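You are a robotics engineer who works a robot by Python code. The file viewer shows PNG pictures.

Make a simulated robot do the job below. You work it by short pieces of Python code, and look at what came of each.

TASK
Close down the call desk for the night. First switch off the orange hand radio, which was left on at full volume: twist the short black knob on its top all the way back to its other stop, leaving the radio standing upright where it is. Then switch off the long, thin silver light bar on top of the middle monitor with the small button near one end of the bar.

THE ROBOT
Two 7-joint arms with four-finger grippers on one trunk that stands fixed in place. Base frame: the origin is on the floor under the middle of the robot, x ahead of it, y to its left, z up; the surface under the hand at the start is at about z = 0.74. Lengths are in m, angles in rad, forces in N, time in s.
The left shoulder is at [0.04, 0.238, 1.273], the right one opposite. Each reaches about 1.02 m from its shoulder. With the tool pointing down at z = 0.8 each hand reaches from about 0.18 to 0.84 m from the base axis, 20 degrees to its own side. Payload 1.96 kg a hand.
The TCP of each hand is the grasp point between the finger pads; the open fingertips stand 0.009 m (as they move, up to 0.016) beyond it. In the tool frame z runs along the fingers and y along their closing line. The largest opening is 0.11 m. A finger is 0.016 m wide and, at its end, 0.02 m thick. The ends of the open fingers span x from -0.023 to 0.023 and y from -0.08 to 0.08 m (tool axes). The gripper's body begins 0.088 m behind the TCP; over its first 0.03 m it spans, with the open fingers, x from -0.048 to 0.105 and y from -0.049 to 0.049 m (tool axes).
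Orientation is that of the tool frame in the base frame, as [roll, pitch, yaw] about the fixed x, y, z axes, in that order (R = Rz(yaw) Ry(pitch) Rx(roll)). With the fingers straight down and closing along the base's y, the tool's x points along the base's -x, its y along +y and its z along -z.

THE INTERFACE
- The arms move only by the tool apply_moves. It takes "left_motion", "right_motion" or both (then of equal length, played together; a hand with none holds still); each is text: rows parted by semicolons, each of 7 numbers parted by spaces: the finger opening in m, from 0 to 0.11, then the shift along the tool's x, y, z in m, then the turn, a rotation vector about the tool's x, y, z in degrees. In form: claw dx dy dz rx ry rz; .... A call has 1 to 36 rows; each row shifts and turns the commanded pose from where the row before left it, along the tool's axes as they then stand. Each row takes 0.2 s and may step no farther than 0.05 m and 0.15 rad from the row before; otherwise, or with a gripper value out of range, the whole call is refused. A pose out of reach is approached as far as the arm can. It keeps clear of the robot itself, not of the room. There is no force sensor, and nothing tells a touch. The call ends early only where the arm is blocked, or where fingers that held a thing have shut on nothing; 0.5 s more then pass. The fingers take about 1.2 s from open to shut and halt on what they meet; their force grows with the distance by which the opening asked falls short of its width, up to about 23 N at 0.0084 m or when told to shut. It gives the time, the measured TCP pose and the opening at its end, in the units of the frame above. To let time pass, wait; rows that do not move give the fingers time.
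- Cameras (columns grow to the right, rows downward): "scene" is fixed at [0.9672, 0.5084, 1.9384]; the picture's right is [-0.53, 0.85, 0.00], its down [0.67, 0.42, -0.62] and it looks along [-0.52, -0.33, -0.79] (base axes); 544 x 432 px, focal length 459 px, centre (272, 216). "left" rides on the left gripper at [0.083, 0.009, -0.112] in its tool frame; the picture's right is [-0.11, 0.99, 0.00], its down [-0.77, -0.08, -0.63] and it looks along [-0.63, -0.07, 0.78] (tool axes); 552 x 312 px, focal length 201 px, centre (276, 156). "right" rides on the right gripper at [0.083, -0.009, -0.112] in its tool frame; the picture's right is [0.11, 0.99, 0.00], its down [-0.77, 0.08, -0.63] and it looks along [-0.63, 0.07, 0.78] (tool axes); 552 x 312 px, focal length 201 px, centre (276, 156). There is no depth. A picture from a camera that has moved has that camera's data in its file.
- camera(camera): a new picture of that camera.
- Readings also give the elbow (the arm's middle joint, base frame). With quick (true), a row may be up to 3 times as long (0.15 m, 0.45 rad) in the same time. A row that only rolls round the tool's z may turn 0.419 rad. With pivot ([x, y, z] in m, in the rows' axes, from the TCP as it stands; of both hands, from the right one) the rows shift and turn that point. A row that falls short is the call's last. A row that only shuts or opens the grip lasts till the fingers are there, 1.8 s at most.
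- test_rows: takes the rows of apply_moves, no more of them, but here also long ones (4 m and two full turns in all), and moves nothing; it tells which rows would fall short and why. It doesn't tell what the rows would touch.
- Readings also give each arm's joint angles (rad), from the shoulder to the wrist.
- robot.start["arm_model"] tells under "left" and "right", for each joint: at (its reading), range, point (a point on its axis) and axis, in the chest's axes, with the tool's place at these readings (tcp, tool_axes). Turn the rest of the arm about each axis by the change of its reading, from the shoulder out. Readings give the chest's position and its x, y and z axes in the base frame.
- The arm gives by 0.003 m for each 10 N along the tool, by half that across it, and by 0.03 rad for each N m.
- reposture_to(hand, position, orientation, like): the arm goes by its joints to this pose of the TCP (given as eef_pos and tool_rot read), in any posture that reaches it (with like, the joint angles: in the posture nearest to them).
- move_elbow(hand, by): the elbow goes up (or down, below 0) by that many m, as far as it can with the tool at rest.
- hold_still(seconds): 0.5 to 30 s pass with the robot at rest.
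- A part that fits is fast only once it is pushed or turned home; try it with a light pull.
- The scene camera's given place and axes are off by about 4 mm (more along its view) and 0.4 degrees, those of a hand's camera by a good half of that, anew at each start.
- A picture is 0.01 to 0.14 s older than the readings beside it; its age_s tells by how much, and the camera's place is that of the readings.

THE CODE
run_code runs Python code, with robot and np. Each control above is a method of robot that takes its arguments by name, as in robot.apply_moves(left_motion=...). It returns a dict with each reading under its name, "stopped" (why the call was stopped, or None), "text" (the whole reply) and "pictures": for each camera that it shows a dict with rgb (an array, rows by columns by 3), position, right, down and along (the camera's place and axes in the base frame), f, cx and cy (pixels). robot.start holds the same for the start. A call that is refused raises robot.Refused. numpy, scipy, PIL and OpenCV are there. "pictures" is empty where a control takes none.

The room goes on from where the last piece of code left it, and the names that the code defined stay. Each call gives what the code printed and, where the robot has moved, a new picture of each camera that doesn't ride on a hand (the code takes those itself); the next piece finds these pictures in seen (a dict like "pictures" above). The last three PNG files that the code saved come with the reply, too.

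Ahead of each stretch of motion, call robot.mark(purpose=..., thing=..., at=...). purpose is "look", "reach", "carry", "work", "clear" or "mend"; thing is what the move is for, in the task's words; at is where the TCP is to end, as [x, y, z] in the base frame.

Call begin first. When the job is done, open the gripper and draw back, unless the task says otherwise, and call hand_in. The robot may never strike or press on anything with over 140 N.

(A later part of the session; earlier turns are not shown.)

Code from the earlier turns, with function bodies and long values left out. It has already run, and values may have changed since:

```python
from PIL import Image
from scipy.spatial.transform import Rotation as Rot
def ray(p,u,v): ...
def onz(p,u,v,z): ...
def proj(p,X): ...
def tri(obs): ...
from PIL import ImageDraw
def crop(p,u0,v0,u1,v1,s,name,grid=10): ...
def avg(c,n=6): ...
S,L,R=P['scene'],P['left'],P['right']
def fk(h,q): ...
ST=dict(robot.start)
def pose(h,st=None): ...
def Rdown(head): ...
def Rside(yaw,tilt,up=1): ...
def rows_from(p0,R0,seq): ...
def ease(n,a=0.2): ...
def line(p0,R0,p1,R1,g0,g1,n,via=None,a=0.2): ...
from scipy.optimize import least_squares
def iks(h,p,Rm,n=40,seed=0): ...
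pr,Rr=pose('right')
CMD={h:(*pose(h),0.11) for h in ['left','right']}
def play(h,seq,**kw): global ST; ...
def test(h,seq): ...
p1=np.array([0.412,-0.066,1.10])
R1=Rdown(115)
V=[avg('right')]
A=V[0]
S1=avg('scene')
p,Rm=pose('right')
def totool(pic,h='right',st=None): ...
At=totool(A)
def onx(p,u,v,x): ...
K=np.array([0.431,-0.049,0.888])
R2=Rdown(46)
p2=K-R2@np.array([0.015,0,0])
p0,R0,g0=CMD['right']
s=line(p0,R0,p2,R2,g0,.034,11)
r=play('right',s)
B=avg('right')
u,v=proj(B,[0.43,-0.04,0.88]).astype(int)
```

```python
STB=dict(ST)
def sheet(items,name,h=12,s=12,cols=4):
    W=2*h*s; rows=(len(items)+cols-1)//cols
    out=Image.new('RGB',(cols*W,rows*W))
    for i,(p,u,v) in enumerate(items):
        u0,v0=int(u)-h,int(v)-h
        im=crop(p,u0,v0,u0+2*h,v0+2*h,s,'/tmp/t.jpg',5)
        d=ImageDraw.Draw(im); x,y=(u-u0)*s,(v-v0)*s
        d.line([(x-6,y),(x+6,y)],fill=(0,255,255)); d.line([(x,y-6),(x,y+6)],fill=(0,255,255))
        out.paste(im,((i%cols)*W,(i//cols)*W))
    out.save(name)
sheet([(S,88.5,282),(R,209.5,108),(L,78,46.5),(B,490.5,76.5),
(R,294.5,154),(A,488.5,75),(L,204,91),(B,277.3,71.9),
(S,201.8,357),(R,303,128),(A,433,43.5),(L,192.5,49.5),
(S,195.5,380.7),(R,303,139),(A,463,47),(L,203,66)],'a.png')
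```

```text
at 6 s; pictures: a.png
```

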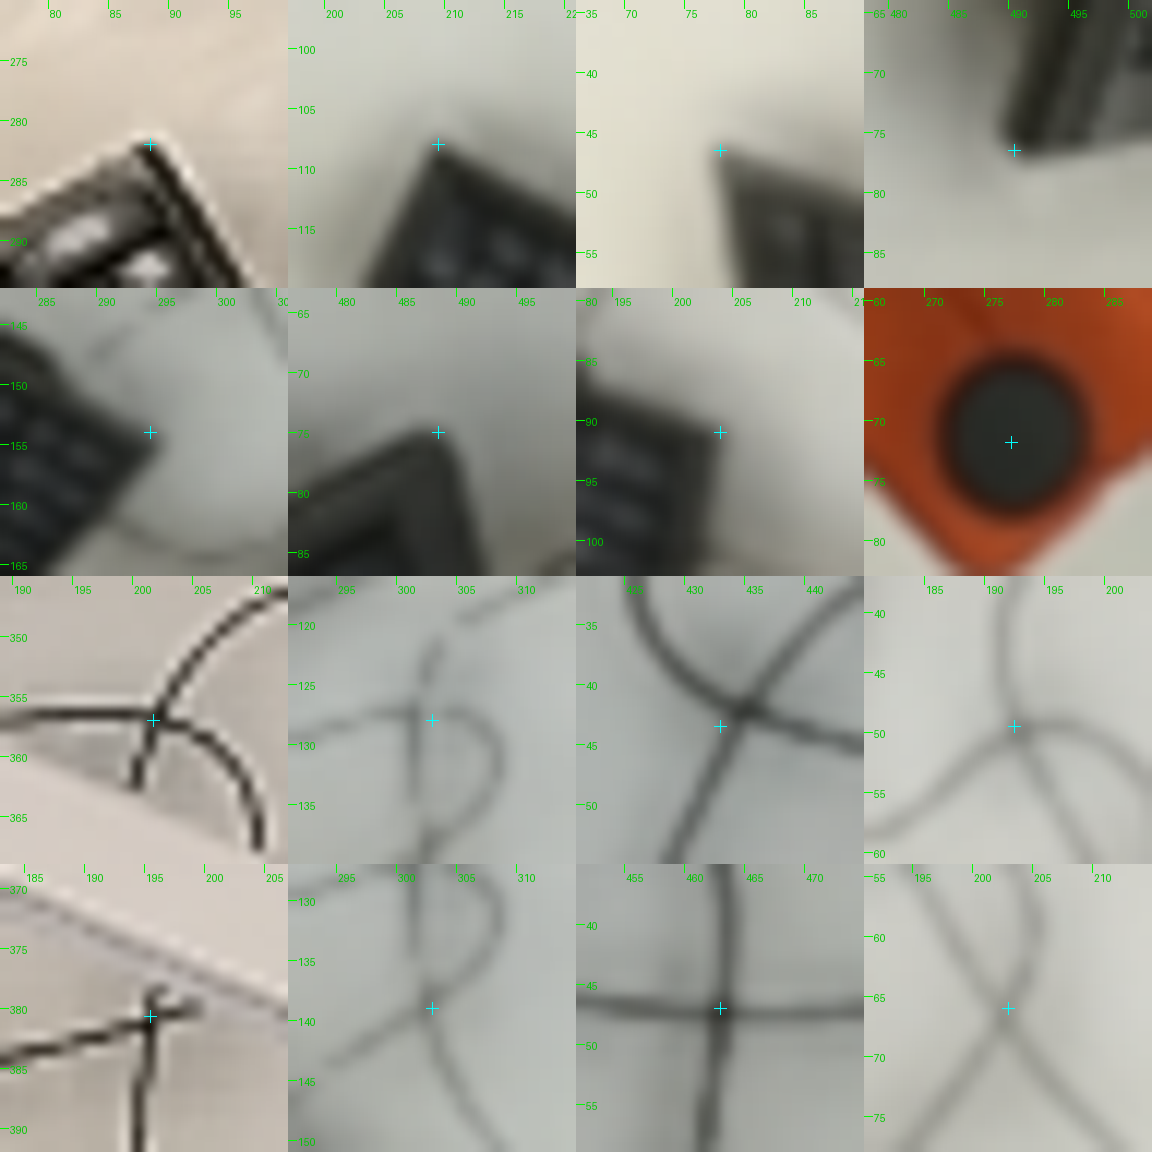

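```python
VIEW={'S':(S,'scene'),'R':(R,'right'),'L':(L,'left'),'A':(A,'right'),'B':(B,'right')}
OBS={'knob':dict(S=(205.6,236),R=(284.2,68.8),A=(293.9,61.2),B=(277.3,71.8)),
'tip':dict(S=(212,224.9),R=(295.3,77.5),A=(309.3,51.6),B=(251,69.1)),
'abase':dict(S=(215,242.3),R=(293.3,68.8),A=(302.8,40.2),B=(258.3,46.3)),
'k1':dict(S=(88.3,281.5),R=(209.4,107.9),L=(77.7,46.4),B=(490.7,77.6)),
'k2':dict(R=(295.5,155.2),A=(489.3,74.3),L=(204.2,90.7)),
'w1':dict(S=(202.2,356.8),R=(301.5,127.3),A=(434.8,42.2),L=(192.6,49.8)),
'w2':dict(S=(195.5,381.2),R=(302.5,138.7),A=(462.9,47.3),L=(202.5,67))}
def corr(p,c):
    M=np.c_[p['right'],p['down'],p['along']]; q=dict(p)
    q['position']=p['position']+M@c[:3]; M2=M@Rot.from_rotvec(c[3:6]).as_matrix()
    q['right'],q['down'],q['along']=M2.T
    q['f']=p['f']*(1+c[6]); q['k']=c[7]
    return q
def projk(p,X):
    d=np.array(X)-p['position']; z=d@p['along']; x=np.array([d@p['right'],d@p['down']])/z
    return np.array([p['cx'],p['cy']])+p['f']*x*(1+p.get('k',0)*(x@x))
cams=['scene','right','left']
def BA(sf=1e-4,sk=1e-4,extra=None):
    names=list(OBS)
    X0=np.array([tri([(VIEW[v][0],*uv) for v,uv in OBS[n].items()])[0] for n in names])
    def f(x,show=False):
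        C={c:x[8*i:8*i+8] for i,c in enumerate(cams)}; X=x[24:].reshape(-1,3); res=[]
        VV={k:corr(p,C[c]) for k,(p,c) in VIEW.items()}
        for n,Xn in zip(names,X):
            e={v:projk(VV[v],Xn)-uv for v,uv in OBS[n].items()}
            for v in e: res+=list(e[v]/0.35)
            if show: print(n,np.round(Xn,4),{v:list(np.round(e[v],1).astype(float).round(1).tolist()) for v in e})
        for c in cams:
            k=1 if c=='scene' else .65
            res+=list(C[c]/np.array([.004*k,.004*k,.006*k,.007*k,.007*k,.007*k,sf,sk]))
            if show: print(c,np.round(C[c],4))
        if extra: res+=list(extra(C))
        return np.array(res)
    r=least_squares(f,np.r_[np.zeros(24),X0.ravel()],x_scale=0.001); f(r.x,True); print('cost',r.cost)
    return {c:r.x[8*i:8*i+8] for i,c in enumerate(cams)},dict(zip(names,r.x[24:].reshape(-1,3)))
C,X=BA()
print(corr(At,C['right'])['position'])
C2,X2=BA(.02,.03)
print(corr(At,C2['right'])['position'])
Bt=totool(B); Rt=totool(R,'right',robot.start)
for t in (Rt,At,Bt): print({k:np.round(t[k],4) for k in ['position','right','down','along']})
```

```text
knob [ 0.4358 -0.0464  0.8658] {'S': [-0.2, -0.2], 'R': [-0.2, 0.1], 'A': [0.0, -0.4], 'B': [0.2, 0.0]}
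tip [ 0.4331 -0.016   0.9357] {'S': [0.0, 0.2], 'R': [-0.4, 0.2], 'A': [-0.0, 0.1], 'B': [-0.1, 0.0]}
abase [ 0.433  -0.0156  0.8522] {'S': [0.3, 0.2], 'R': [-0.1, 0.5], 'A': [0.1, -0.4], 'B': [0.2, 0.3]}
k1 [ 0.6905 -0.2943  0.7571] {'S': [0.1, 0.0], 'R': [-0.2, -0.3], 'L': [-0.1, -0.1], 'B': [0.1, -0.2]}
k2 [0.8398 0.1352 0.7587] {'R': [0.5, -0.0], 'A': [-0.1, 0.2], 'L': [0.1, 0.0]}
w1 [0.6912 0.1152 0.7401] {'S': [-0.3, -0.1], 'R': [0.2, -0.1], 'A': [-0.0, -0.1], 'L': [0.2, 0.1]}
w2 [0.7511 0.1401 0.74  ] {'S': [0.0, -0.0], 'R': [-0.0, 0.2], 'A': [-0.0, 0.0], 'L': [0.0, -0.1]}
scene [-0.0013  0.0033  0.0051 -0.0116  0.0013  0.0043  0.      0.    ]
right [ 0.0041 -0.0014 -0.0061  0.0011  0.0009 -0.0037 -0.     -0.    ]
left [ 0.0018 -0.0001 -0.0013  0.0009  0.0007  0.003  -0.     -0.    ]
cost 14.186597973374257
[ 0.08864463 -0.00731422 -0.11599054]
knob [ 0.4357 -0.0465  0.8668] {'S': [-0.2, -0.3], 'R': [-0.3, 0.1], 'A': [0.0, -0.5], 'B': [0.2, 0.0]}
tip [ 0.4331 -0.0161  0.9367] {'S': [0.0, 0.1], 'R': [-0.4, 0.2], 'A': [-0.0, 0.0], 'B': [-0.1, 0.0]}
abase [ 0.433  -0.0156  0.8532] {'S': [0.3, 0.2], 'R': [-0.2, 0.6], 'A': [0.0, -0.4], 'B': [0.2, 0.3]}
k1 [ 0.6905 -0.295   0.7584] {'S': [0.1, -0.0], 'R': [-0.1, -0.2], 'L': [0.0, -0.0], 'B': [0.1, -0.0]}
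k2 [0.8411 0.1355 0.7599] {'R': [0.5, -0.1], 'A': [-0.1, 0.1], 'L': [-0.0, 0.1]}
w1 [0.6918 0.1153 0.7415] {'S': [-0.2, -0.1], 'R': [0.1, -0.2], 'A': [0.0, -0.0], 'L': [0.1, -0.0]}
w2 [0.7518 0.1402 0.7416] {'S': [0.1, 0.1], 'R': [-0.1, 0.1], 'A': [0.0, 0.0], 'L': [-0.1, -0.1]}
scene [-0.0005  0.003  -0.0002 -0.0114  0.0007  0.0054  0.0028  0.001 ]
right [ 0.004  -0.0013 -0.0052 -0.0007  0.0003 -0.0022 -0.0065 -0.0009]
left [ 0.0008 -0.0003  0.0001  0.0005  0.0017  0.0018  0.0025 -0.0059]
cost 12.683995544239668
[ 0.08799056 -0.00731263 -0.11539715]
{'position': array([ 0.0849, -0.0085, -0.1106]), 'right': array([ 0.1059,  0.9944, -0.0022]), 'down': array([-0.7724,  0.0808, -0.63  ]), 'along': array([-0.6262,  0.0683,  0.7766])}
{'position': array([ 0.0833, -0.0109, -0.1122]), 'right': array([1.056e-01, 9.944e-01, 1.000e-04]), 'down': array([-0.7706,  0.0818, -0.6321]), 'along': array([-0.6286,  0.0668,  0.775 ])}
{'position': array([ 0.0829, -0.0093, -0.1112]), 'right': array([0.1064, 0.9943, 0.0013]), 'down': array([-0.7715,  0.0834, -0.6308]), 'along': array([-0.6273,  0.0662,  0.7759])}
at 6 s; pictures: none, as the robot has not moved
```

```python
K=X['knob'].copy()
p3=K-R2@np.array([0.015,0,0]); p3[2]=0.893
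p0,R0,g0=CMD['right']
robot.mark(purpose='reach',thing='short black knob on the orange hand radio',at=[float(p3[0]),float(p3[1]),0.869])
r=play('right',line(p0,R0,p3,R2,g0,.028,7))
def avg(c,n=6):
    rs=[robot.camera(camera=c) for i in range(n)]; ps=[r['pictures'][c] for r in rs]
    p=dict(ps[-1]); p['rgb']=np.mean([q['rgb'] for q in ps[1:]],0).round().astype(np.uint8); p['st']={k:v for k,v in rs[-1].items() if k!='pictures'}; return p
D=avg('right'); V.append(D); print(D['st'])
crop(D,190,50,350,180,7,'b.png')
print(proj(corr(D,C['right']),K),proj(corr(D,C['right']),X['tip']),proj(corr(D,C['right']),X['abase']))
t=totool(D);print({k:np.round(t[k],4) for k in ['position','right','down','along']})
```

```text
stopped None t 7.8 pos [ 0.4242 -0.056   0.8929] err [-0.0011  0.0012 -0.0001] roterr [0.27 0.11 0.01] gap 0.0302 q [1.155, 0.452, -1.524, 2.112, -2.625, 2.009, 0.168] elbow [0.416, -0.4062, 1.1071]
{'stopped': None, 'text': 'taken', 'taken': ''}
[275.70087664 115.66094834] [228.18077589 143.76476306] [248.61582163  80.44745301]
{'position': array([ 0.0841, -0.0095, -0.1119]), 'right': array([0.1093, 0.994 , 0.0018]), 'down': array([-0.771 ,  0.0859, -0.6309]), 'along': array([-0.6272,  0.0676,  0.7757])}
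at 8 s; pictures: scene, b.png
```

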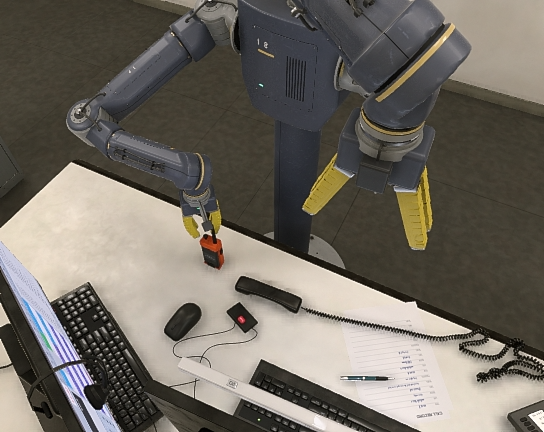

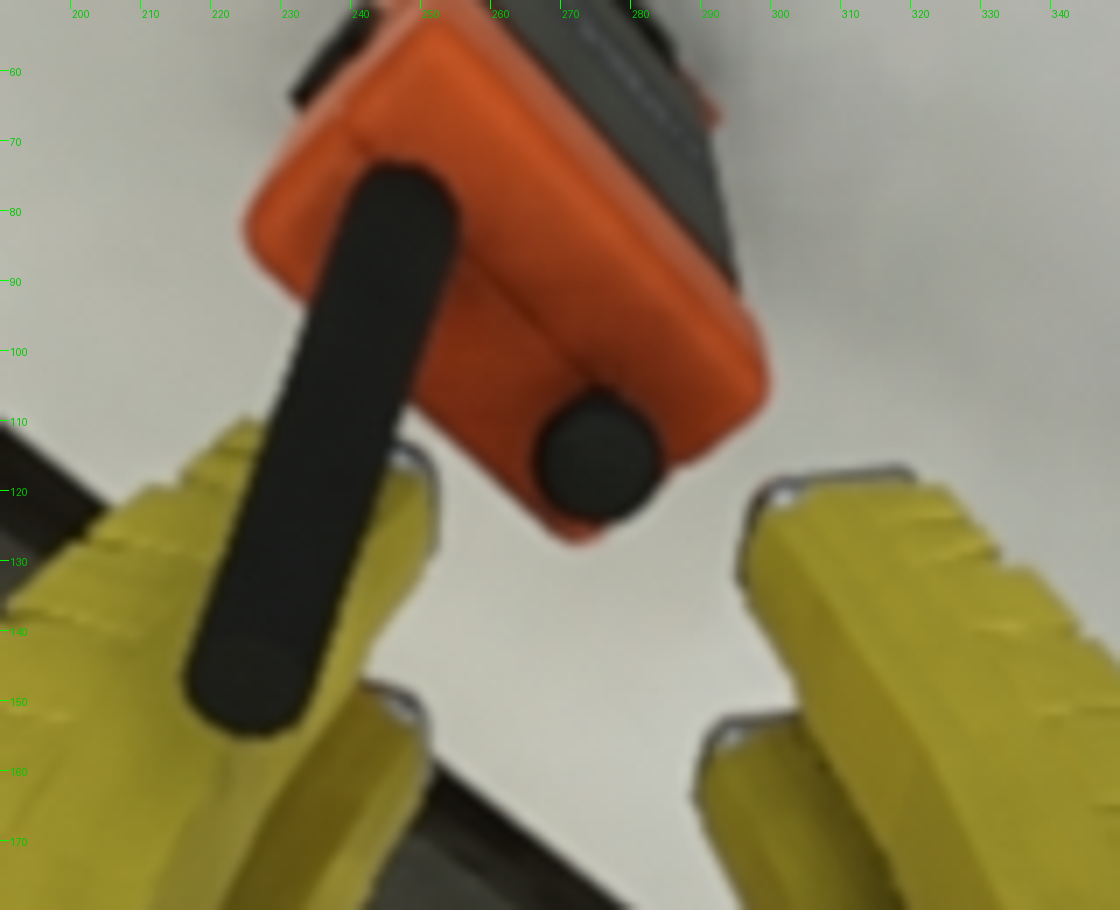

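```python
STD=dict(ST)
VIEW['D']=(D,'right'); OBS['knob']['D']=(275.5,116.3); OBS['tip']['D']=(225.3,147.7); OBS['abase']['D']=(247.2,81.0)
OBS['c1']=dict(D=(224.0,82.0),B=(241.7,48.3),A=(296.8,27.2))
del OBS['c1']
def BA2(extra=None):
    names=list(OBS); vs=[v for v in VIEW if VIEW[v][1]!='scene']; nv=len(vs)*6
    X0=np.array([tri([(VIEW[v][0],*uv) for v,uv in OBS[n].items()])[0] for n in names])
    def f(x,show=False):
        C={c:np.r_[x[6*i:6*i+6],0,0] for i,c in enumerate(cams)}; N=dict(zip(vs,x[18:18+nv].reshape(-1,6))); X=x[18+nv:].reshape(-1,3); res=[]
        VV={k:corr(p,C[c]+np.r_[N.get(k,np.zeros(6)),0,0]) for k,(p,c) in VIEW.items()}
        for n,Xn in zip(names,X):
            e={v:projk(VV[v],Xn)-uv for v,uv in OBS[n].items()}
            for v in e: res+=list(e[v]/0.35)
            if show: print(n,np.round(Xn,4),{v:np.round(e[v],1).tolist() for v in e})
        for c in cams:
            k=1 if c=='scene' else .65
            res+=list(C[c][:6]/np.array([.004*k,.004*k,.006*k,.007*k,.007*k,.007*k]))
            if show: print(c,np.round(C[c],4))
        for v in vs: res+=list(N[v]/np.array([.0006]*3+[.0015]*3))
        if extra: res+=list(extra(C))
        return (C,dict(zip(names,X)),VV) if show else np.array(res)
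    r=least_squares(f,np.r_[np.zeros(18+nv),X0.ravel()],x_scale=0.001); print('cost',r.cost)
    return f(r.x,True)
C,X,VV=BA2()
Dt=totool(D)
NT=dict(Dt)
for k in ['position','right','down','along']: NT[k]=np.mean([t[k] for t in (Rt,At,Bt,Dt)],0)
NT['position']=np.array([0.0833,-0.0092,-0.1118])
CT=corr(NT,C['right']); print(CT['position'])
def cam2tool(view,Xw,CT):
    M=np.c_[view['right'],view['down'],view['along']]; Mt=np.c_[CT['right'],CT['down'],CT['along']]
    return CT['position']+Mt@(M.T@(Xw-view['position']))
for n in ['knob','tip','abase']: print(n,np.round(cam2tool(VV['D'],X[n],CT),4))
for uv,x in [((302,118),.0225),((319,116.5),.0225),((246,112.7),.0225),((252.7,124),.012),((295.3,131),.012),((295,152.3),-.0075),((243,147),-.0075),((251.5,157),-.018),((289,163),-.018)]: print(uv,np.round(onx(CT,*uv,x),4))
S2=avg('scene'); crop(S2,175,195,240,275,13,'a.png')
p,Rm=pose('right'); Sc=corr(S2,C['scene'])
for t in [[.023,.017,.013],[.023,.033,.013],[-.023,.033,.013],[.023,-.033,.013]]: print(t,proj(Sc,p+Rm@np.array(t)))
```

```text
cost 13.477311168850752
knob [ 0.435  -0.0464  0.8689] {'S': [-0.2, -0.1], 'R': [-0.2, -0.0], 'A': [-0.0, -0.2], 'B': [0.3, -0.1], 'D': [-0.2, 0.1]}
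tip [ 0.4321 -0.0163  0.9395] {'S': [0.0, 0.0], 'R': [-0.2, 0.0], 'A': [0.1, 0.1], 'B': [-0.3, 0.1], 'D': [0.1, -0.0]}
abase [ 0.4321 -0.0158  0.8562] {'S': [0.2, 0.1], 'R': [-0.0, 0.4], 'A': [0.0, -0.3], 'B': [-0.0, 0.2], 'D': [0.1, 0.0]}
k1 [ 0.6886 -0.2932  0.7596] {'S': [0.3, 0.1], 'R': [-0.4, -0.3], 'L': [-0.1, -0.0], 'B': [0.1, -0.1]}
k2 [0.8374 0.1348 0.7609] {'R': [0.5, 0.0], 'A': [-0.1, 0.2], 'L': [0.1, 0.0]}
w1 [0.6891 0.1149 0.7429] {'S': [-0.3, -0.1], 'R': [0.2, -0.2], 'A': [0.0, -0.1], 'L': [0.1, 0.1]}
w2 [0.7488 0.1397 0.7427] {'S': [0.0, 0.0], 'R': [0.0, 0.2], 'A': [-0.0, -0.0], 'L': [0.0, -0.1]}
scene [-0.0023  0.0025  0.0061 -0.0099  0.0019  0.0024  0.      0.    ]
right [ 0.0028 -0.     -0.0042  0.0041  0.0035 -0.0025  0.      0.    ]
left [ 0.0011 -0.0005 -0.0013  0.0019  0.0002  0.0023  0.      0.    ]
[ 0.0862935  -0.00672486 -0.11506719]
knob [0.0137 0.001  0.0239]
tip [ 0.0335 -0.0224 -0.0466]
abase [ 0.0337 -0.0222  0.0368]
(302, 118) [0.0225 0.0185 0.0085]
(319, 116.5) [0.0225 0.0312 0.0134]
(246, 112.7) [ 0.0225 -0.0197  0.0081]
(252.7, 124) [ 0.012  -0.0152  0.0121]
(295.3, 131) [0.012  0.0156 0.0081]
(295, 152.3) [-0.0075  0.0188  0.0086]
(243, 147) [-0.0075 -0.0217  0.0095]
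(251.5, 157) [-0.018  -0.0149  0.0111]
(289, 163) [-0.018   0.0156  0.0075]
[0.023, 0.017, 0.013] [199.77274505 237.22356606]
[0.023, 0.033, 0.013] [194.06333218 238.39462481]
[-0.023, 0.033, 0.013] [191.72909665 225.4780309 ]
[0.023, -0.033, 0.013] [217.48209258 233.59119844]
at 8 s; pictures: a.png
```

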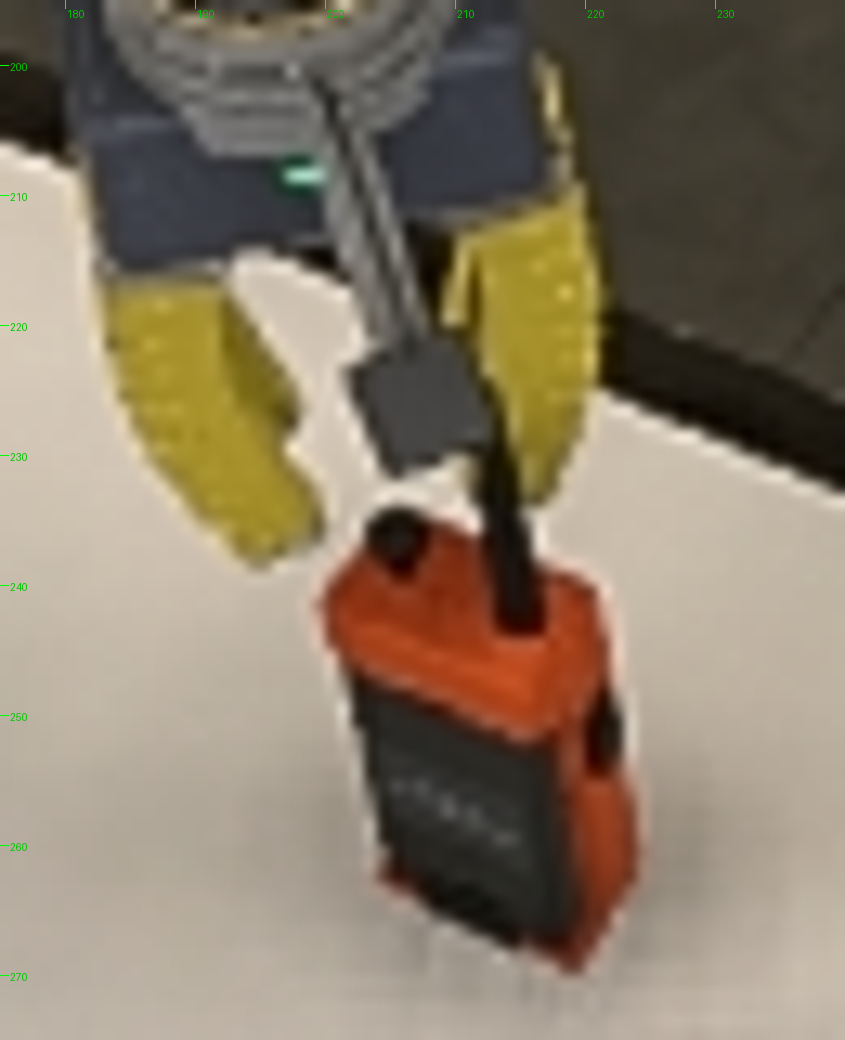

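```python
D2=avg('right',16)
def gam(p,g=0.5):
    return (255*(p['rgb']/255.)**g).astype(np.uint8)
import cv2
def lum(p,lo=10,hi=110):
    y=cv2.cvtColor(p['rgb'],cv2.COLOR_RGB2GRAY).astype(float); y=np.clip((y-lo)/(hi-lo),0,1)*255
    return np.dstack([y]*3).astype(np.uint8)
crop(lum(D2),255,92,305,132,20,'a.png',5)
S2=avg('scene',16)
crop(lum(S2,0,160),195,228,225,252,32,'b.png',5)
for uv in [(343,119.5),(323,119.5),(203,106.5),(224,109.5)]: print(.06,uv,np.round(onx(CT,*uv,.0225),4))
for uv in [(324,117),(306,118.3),(224,106.3),(243,111.2)]: print(.036,uv,np.round(onx(CT,*uv,.0225),4))
for uv in [(150,108),(176,108.5),(366,128.5),(392,132)]: print(.11,uv,np.round(onx(CT,*uv,.0225),4))
for nm,o in [('seam end',dict(B=(252.7,36.5),D=(238.7,67.3))),('corner back right',dict(B=(295.5,66),D=(300.7,105.5),A=(297.3,70.6))),('corner front right',dict(B=(275,84.7),D=(272.3,128.7),A=(281.2,61.3))),('front left',dict(B=(241.7,48.3),D=(223.8,82.3),A=(296.7,27.2)))]:
    print(nm,tri([(VV[k],*uv) for k,uv in o.items()]))
```

```text
0.06 (343, 119.5) [0.0225 0.0485 0.0125]
0.06 (323, 119.5) [0.0225 0.0334 0.0094]
0.06 (203, 106.5) [ 0.0225 -0.0488  0.0107]
0.06 (224, 109.5) [ 0.0225 -0.0346  0.0095]
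0.036 (324, 117) [0.0225 0.0348 0.0134]
0.036 (306, 118.3) [0.0225 0.0213 0.0087]
0.036 (224, 106.3) [ 0.0225 -0.0355  0.0142]
0.036 (243, 111.2) [ 0.0225 -0.022   0.0098]
0.11 (150, 108) [ 0.0225 -0.0787  0.0015]
0.11 (176, 108.5) [ 0.0225 -0.0639  0.0042]
0.11 (366, 128.5) [0.0225 0.062  0.0027]
0.11 (392, 132) [0.0225 0.0799 0.0014]
seam end (array([ 0.43334374, -0.00504403,  0.85475476]), [array([-0., -0.]), array([0.1, 0. ])])
corner back right (array([ 0.45224189, -0.05872023,  0.85076093]), [array([0.1, 0.3]), array([ 0.2, -0.1]), array([ 0.1, -0.2])])
corner front right (array([ 0.42021093, -0.06058348,  0.85288296]), [array([0. , 0.2]), array([-0.3, -0.3]), array([0.1, 0.1])])
front left (array([ 0.41499043, -0.00659946,  0.84999307]), [array([0.1, 0.3]), array([0.3, 0.1]), array([ 0.2, -0.3])])
at 8 s; pictures: a.png, b.png
```

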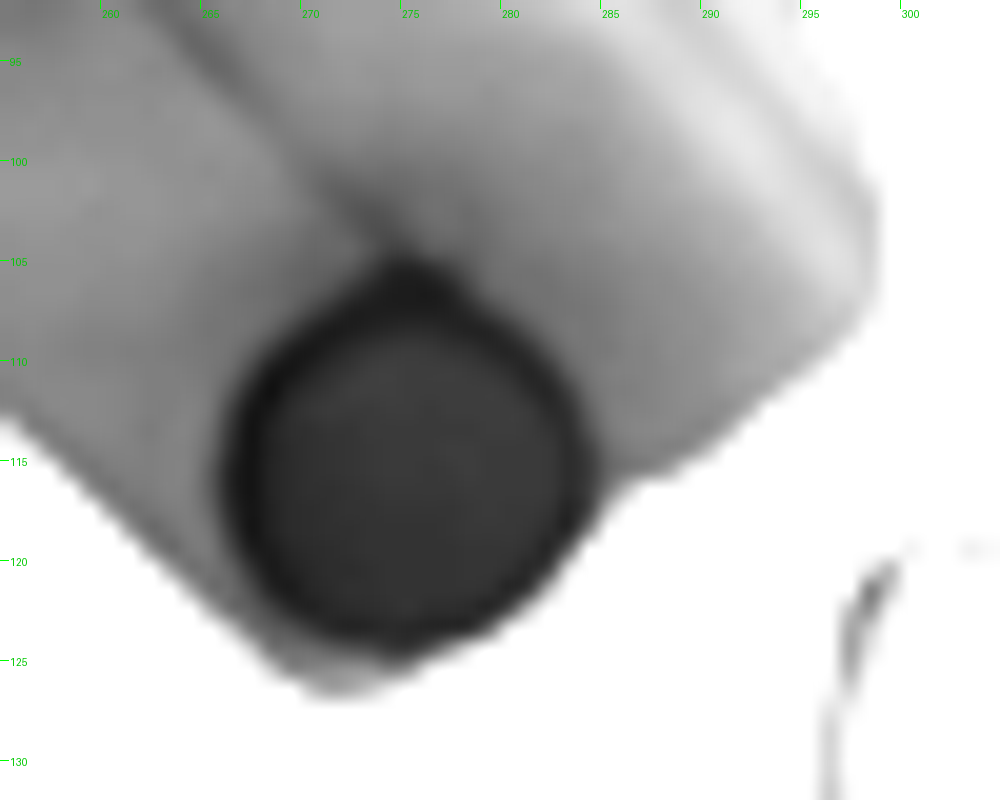

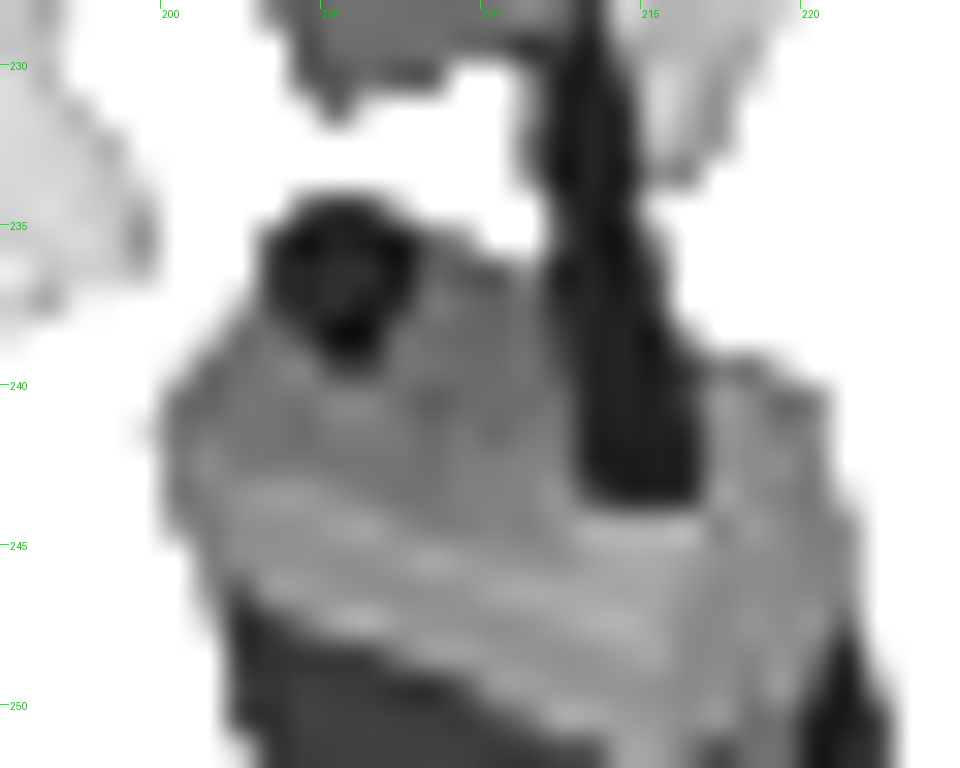

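```python
p0,R0,g0=CMD['right']
PIV=np.array([0.015,0,0])
Kc=p0+R0@np.array([0.014,0.0012,0]); Kc[2]=0.872   # knob axis in commanded coordinates
R3=Rdown(42); p4=Kc-R3@PIV
r=play('right',line(p0,R0,p4,R3,g0,.021,5))
E=avg('right'); 
crop(E,200,60,340,180,8,'b.png')
print(proj(CT,[0.015,-0.0003,0.003]), proj(CT,[0.015,-0.0003,0.006]),proj(CT,[0.017,-0.0003,0.003]))
```

```text
stopped None t 9.2 pos [ 0.424  -0.0568  0.8723] err [-0.0008  0.0012  0.0003] roterr [ 0.2   0.18 -0.17] gap 0.0234 q [1.148, 0.452, -1.571, 2.091, -2.623, 1.946, 0.267] elbow [0.4179, -0.3985, 1.1014]
[273.60027229 128.98248809] [273.63643737 126.71841443] [273.90676212 126.44220838]
at 9 s; pictures: scene, b.png
```

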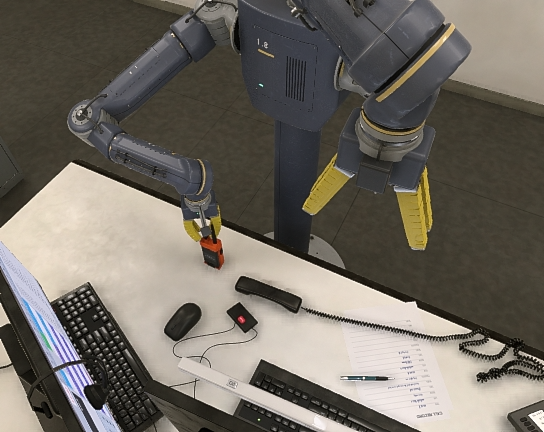

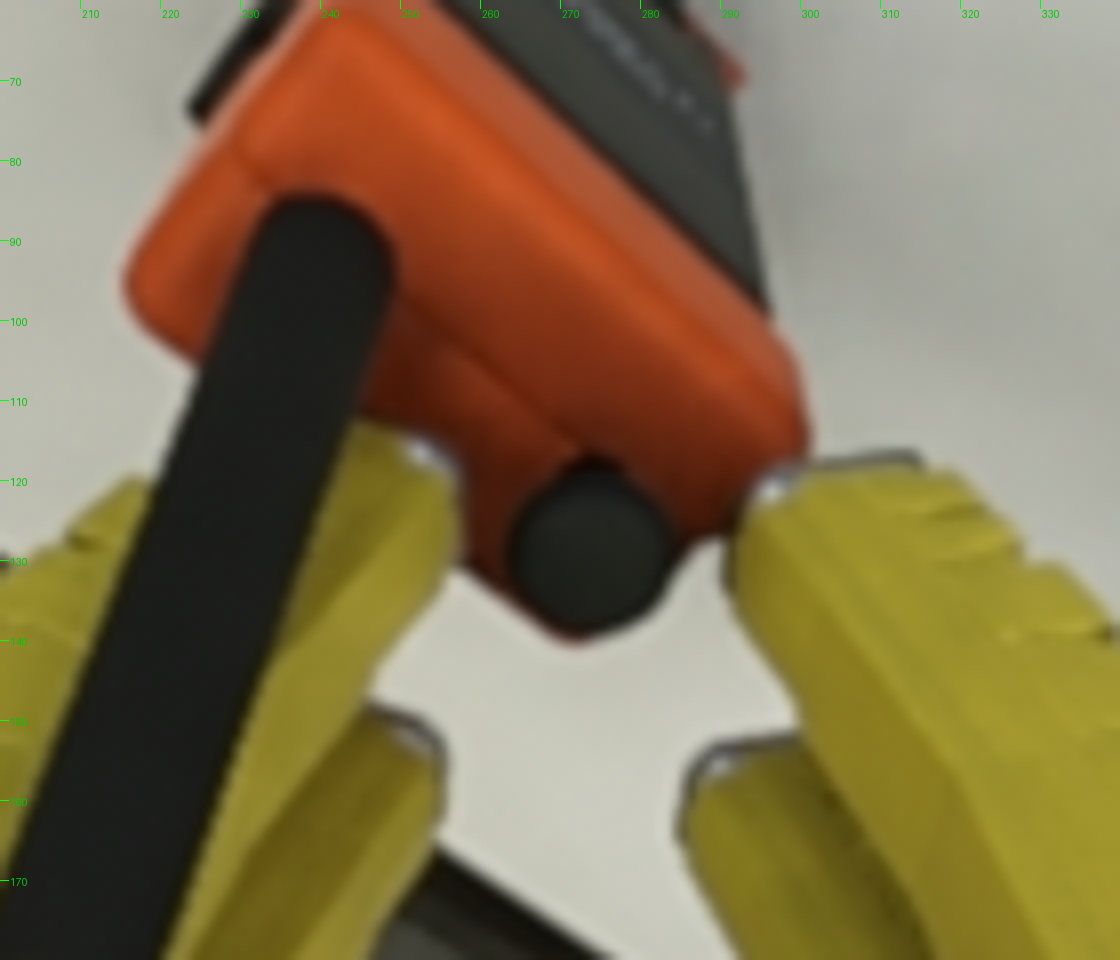

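```python
p0,R0,g0=CMD['right']
robot.mark(purpose='work',thing='short black knob on the orange hand radio',at=[float(v) for v in Kc-Rdown(148)@PIV])
r=play('right',[(p0,R0,0.006),(p0,R0,0.006)])
def look(tag=''):
    global F,SS
    F=avg('right',4); SS=avg('scene',6)
    u0,v0,s=170,20,5
    im=crop(F,u0,v0,380,190,s,'b.png')
    d=ImageDraw.Draw(im); Fc=corr(F,C['right'])
    for Xw in [X['knob'],X['abase'],X['tip'],[0.4333,-0.005,0.8548],[0.4522,-0.0587,0.8508],[0.4202,-0.0606,0.8529],[0.415,-0.0066,0.85]]:
        x,y=(proj(Fc,Xw)-[u0,v0])*s; d.line([(x-6,y),(x+6,y)],fill=(0,255,255)); d.line([(x,y-6),(x,y+6)],fill=(0,255,255))
    im.save('b.png')
    a=crop(S,180,205,245,280,8,'/tmp/t.jpg'); b=crop(SS,180,205,245,280,8,'/tmp/t.jpg')
    o=Image.new('RGB',(a.width*2,a.height)); o.paste(a,(0,0)); o.paste(b,(a.width,0)); o.save('a.png')
look()
```

```text
stopped None t 10.1 pos [ 0.4239 -0.0568  0.8722] err [-0.0009  0.0012  0.0002] roterr [ 0.2   0.18 -0.17] gap 0.0136 q [1.148, 0.452, -1.569, 2.091, -2.623, 1.946, 0.267] elbow [0.4179, -0.3985, 1.1014]
at 10 s; pictures: scene, b.png, a.png
```

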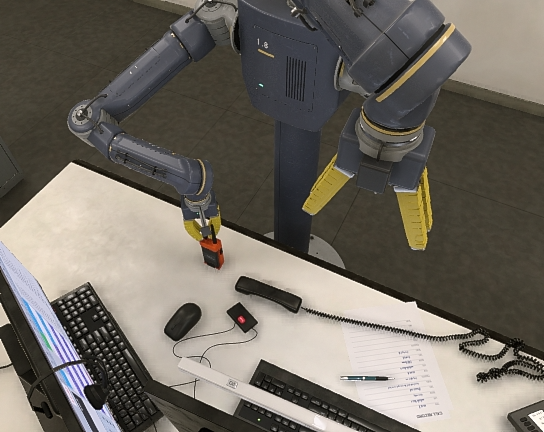

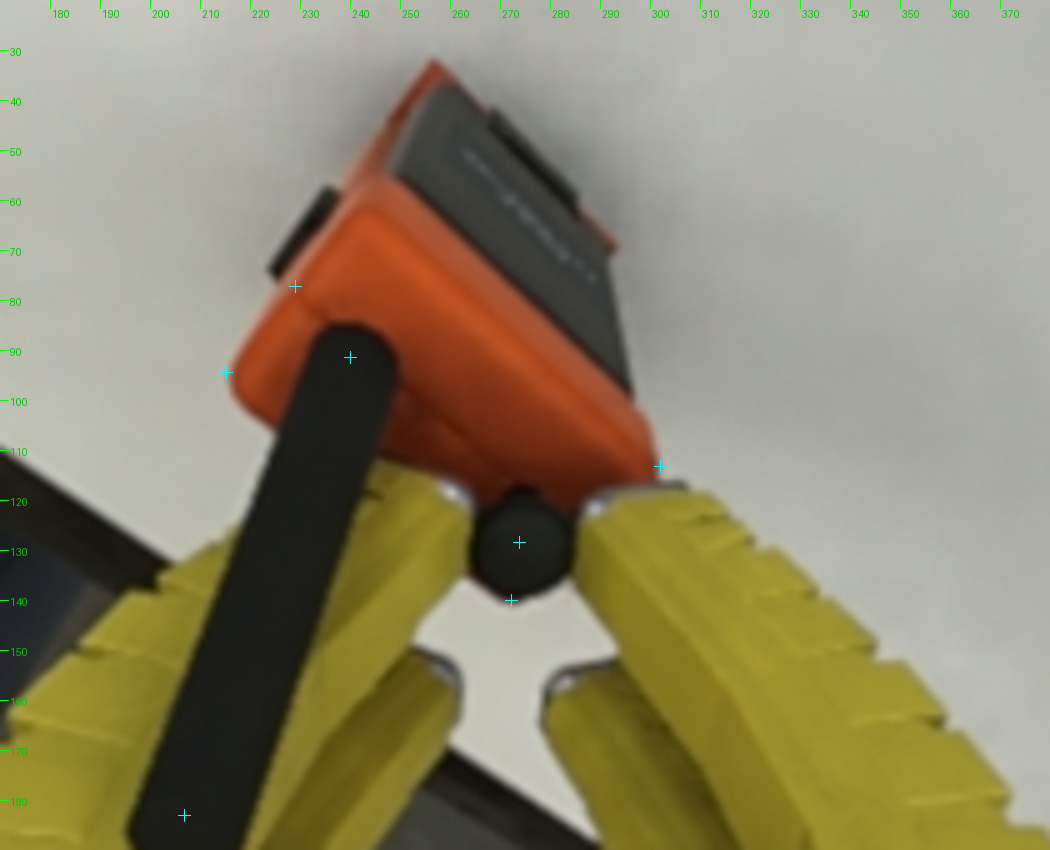

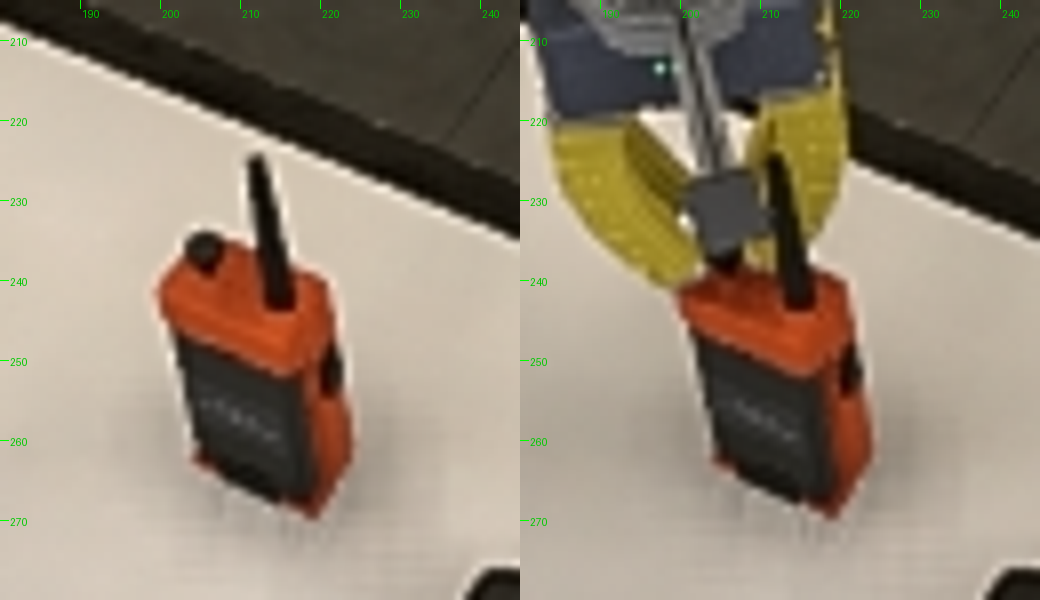

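```python
PIV=np.array([0.0147,0,0]); p0,R0,g0=CMD['right']; Kc=p0+R0@PIV
HEAD=42.
def twist(to,g,step=6,g_list=None):
    global HEAD
    n=int(np.ceil(abs(to-HEAD)/step)); seq=[]
    for a in np.linspace(HEAD,to,n+1)[1:]:
        seq.append((Kc-Rdown(a)@PIV,Rdown(a),g))
    HEAD=to
    return play('right',seq)
r=twist(58,0.006); look()
```

```text
stopped None t 11.0 pos [ 0.4267 -0.0603  0.872 ] err [-0.0012  0.0004  0.    ] roterr [ 0.12 -0.03 -0.13] gap 0.0136 q [1.197, 0.459, -1.628, 2.089, -2.569, 1.873, 0.04] elbow [0.4226, -0.4038, 1.1225]
at 11 s; pictures: scene, b.png, a.png
```

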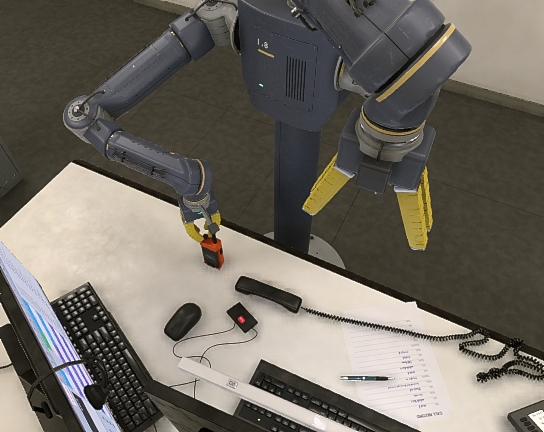

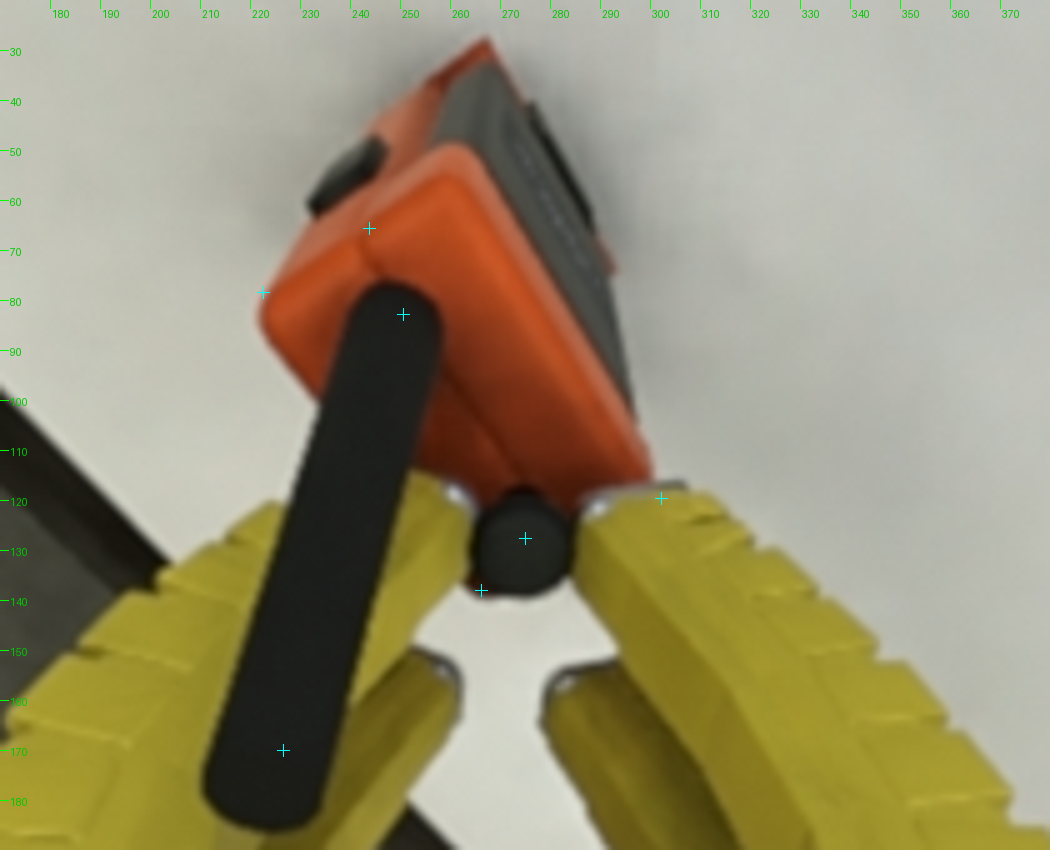

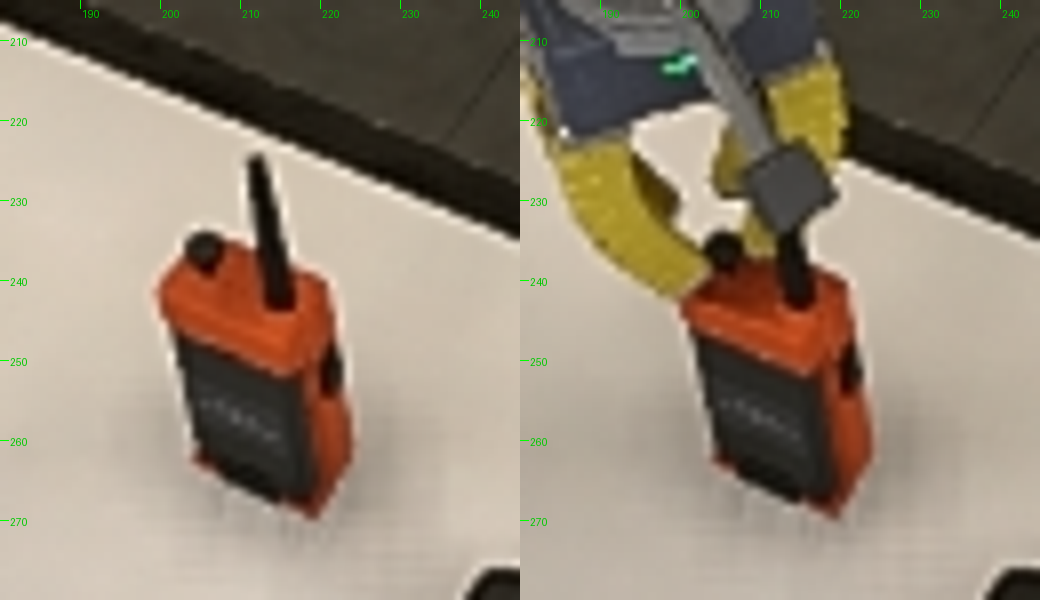

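```python
from scipy.ndimage import map_coordinates
def ant_angle(F):
    rgb=F['rgb'].astype(float); dark=np.clip((62-rgb[...,0])/25,0,1)*np.clip((22-(rgb[...,0]-rgb[...,2]))/12,0,1)
    best=[]
    ths=np.arange(-70,70,.25)
    for th in ths:
        c=np.array([0.0147+0.0307*np.cos(np.radians(th)),0.0307*np.sin(np.radians(th))])
        d=c-CT['position'][:2]; d/=np.linalg.norm(d); n=np.array([-d[1],d[0]])
        pts=np.array([proj(CT,[*(c+n*o),z]) for o in np.linspace(-.0062,.0062,15) for z in (0.010,0.005,0.0)])
        best.append(map_coordinates(dark,[pts[:,1]-.5,pts[:,0]-.5],order=1).mean())
    best=np.array(best); m=best>best.max()-0.04
    return ths[m].mean(),best.max()
def radio_yaw(F,head):
    th,sc=ant_angle(F); return round(head-th,1),round(sc,2)
print(radio_yaw(E,42),radio_yaw(F,58))
Kc=Kc+np.array([0.0003,0.0006,0])
Y0=radio_yaw(F,58)[0]
HIST=[]
def stroke(heads,g=0.006,tol=4):
    for h in heads:
        r=twist(h,g); f=avg('right',4); y=radio_yaw(f,h); HIST.append((h,f)); print('head',h,'radio',y)
        if r['stopped'] or abs(y[0]-Y0)>tol or r['right_finger_gap']<0.011: break
stroke([73,88,103]); look()
```

```text
(np.float64(102.8), np.float64(0.81)) (np.float64(95.7), np.float64(0.82))
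stopped None t 12.2 pos [ 0.4317 -0.06    0.8709] err [-0.      0.0016 -0.0011] roterr [ 0.08  0.07 -0.12] gap 0.0135 q [1.243, 0.456, -1.682, 2.079, -2.519, 1.805, -0.182] elbow [0.4287, -0.4068, 1.1362]
head 73 radio (np.float64(98.5), np.float64(0.81))
stopped None t 13.3 pos [ 0.4343 -0.0611  0.8718] err [-0.0012  0.0012 -0.0002] roterr [-0.06 -0.09 -0.34] gap 0.0129 q [1.29, 0.45, -1.735, 2.068, -2.468, 1.74, -0.405] elbow [0.4323, -0.4053, 1.155]
head 88 radio (np.float64(108.8), np.float64(0.8))
at 13 s; pictures: scene, b.png, a.png
```

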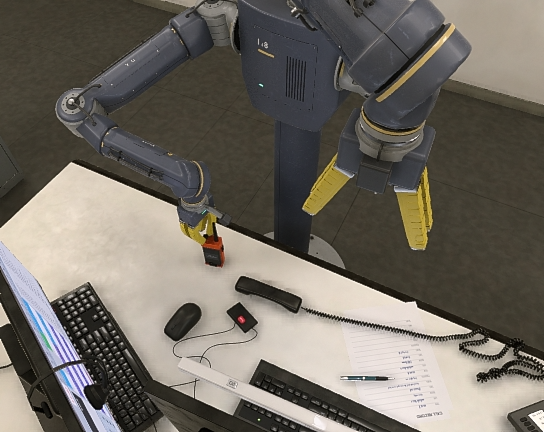

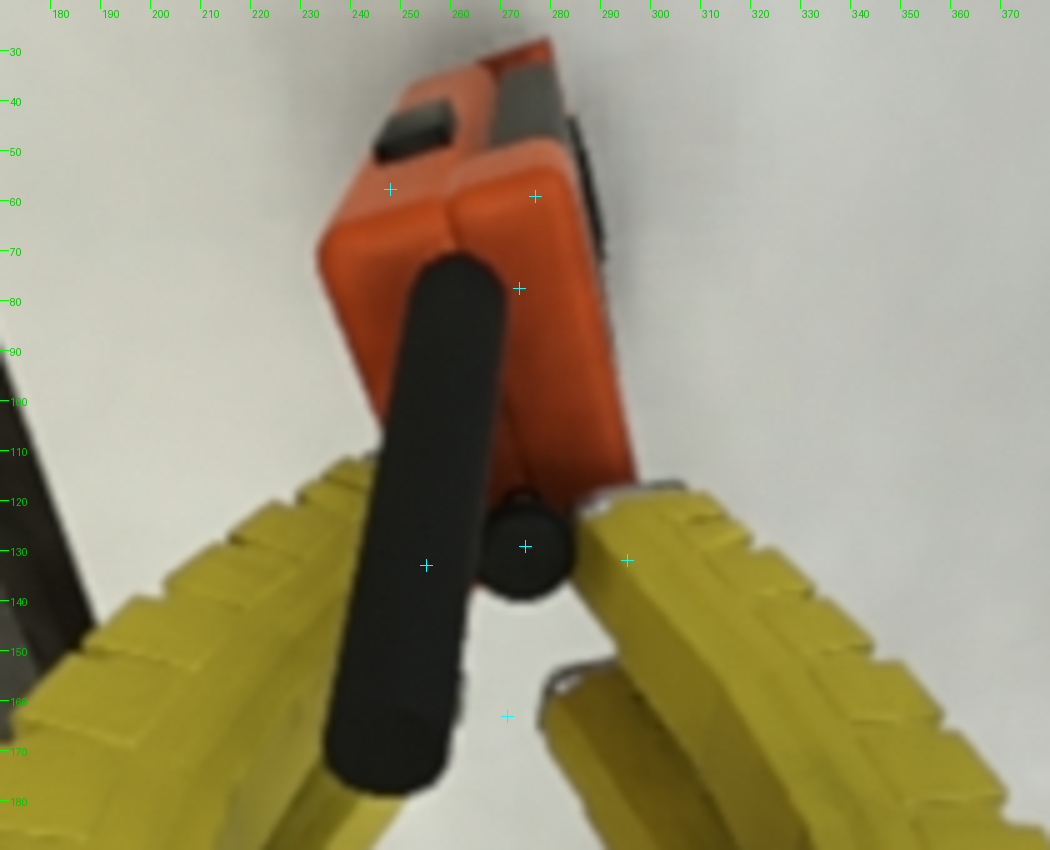

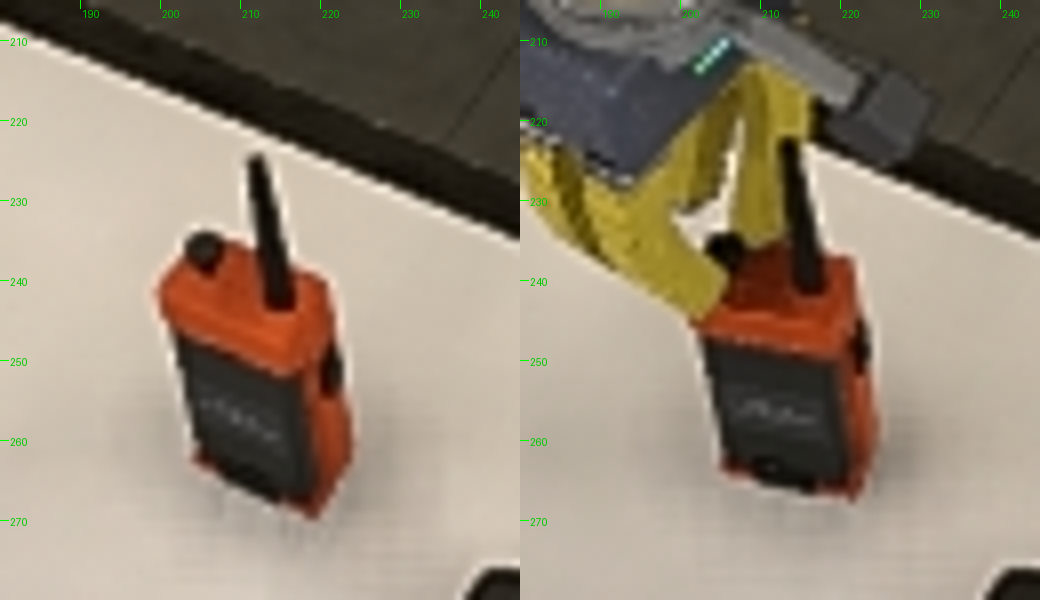

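```python
ims=[E,HIST[0][1],avg('right',12)]
o=Image.new('RGB',(1200,800))
for i,f in enumerate(ims):
    o.paste(crop(lum(f,10,70),255,110,295,150,10,'/tmp/t.jpg',5),(i*400,0))
    o.paste(crop(f,210,15,310,115,4,'/tmp/t.jpg',20),(i*400,400))
o.save('a.png')
def rect(F,z,c=(0.432,-0.035),half=0.06,n=480,cal=None):
    Fc=corr(F,C['right'] if cal is None else cal); g=np.linspace(half,-half,n)
    Xg=np.stack([c[0]+g[:,None]+0*g[None,:],c[1]+g[None,:]+0*g[:,None],np.full((n,n),z)],-1)-Fc['position']
    zz=Xg@Fc['along']; u=Fc['cx']+Fc['f']*(Xg@Fc['right'])/zz; v=Fc['cy']+Fc['f']*(Xg@Fc['down'])/zz
    return cv2.remap(F['rgb'],(u-.5).astype('f'),(v-.5).astype('f'),cv2.INTER_CUBIC)
Image.fromarray(np.hstack([rect(f,0.853,n=400) for f in ims])).save('b.png')
for f,uv in zip(ims[::2],[(256.8,31.7),(280,27)]): print(onz(corr(f,C['right']),*uv,0.745))
```

```text
[ 0.44866055 -0.00287342  0.745     ]
[4.36167495e-01 3.38468674e-04 7.45000000e-01]
at 13 s; pictures: a.png, b.png
```

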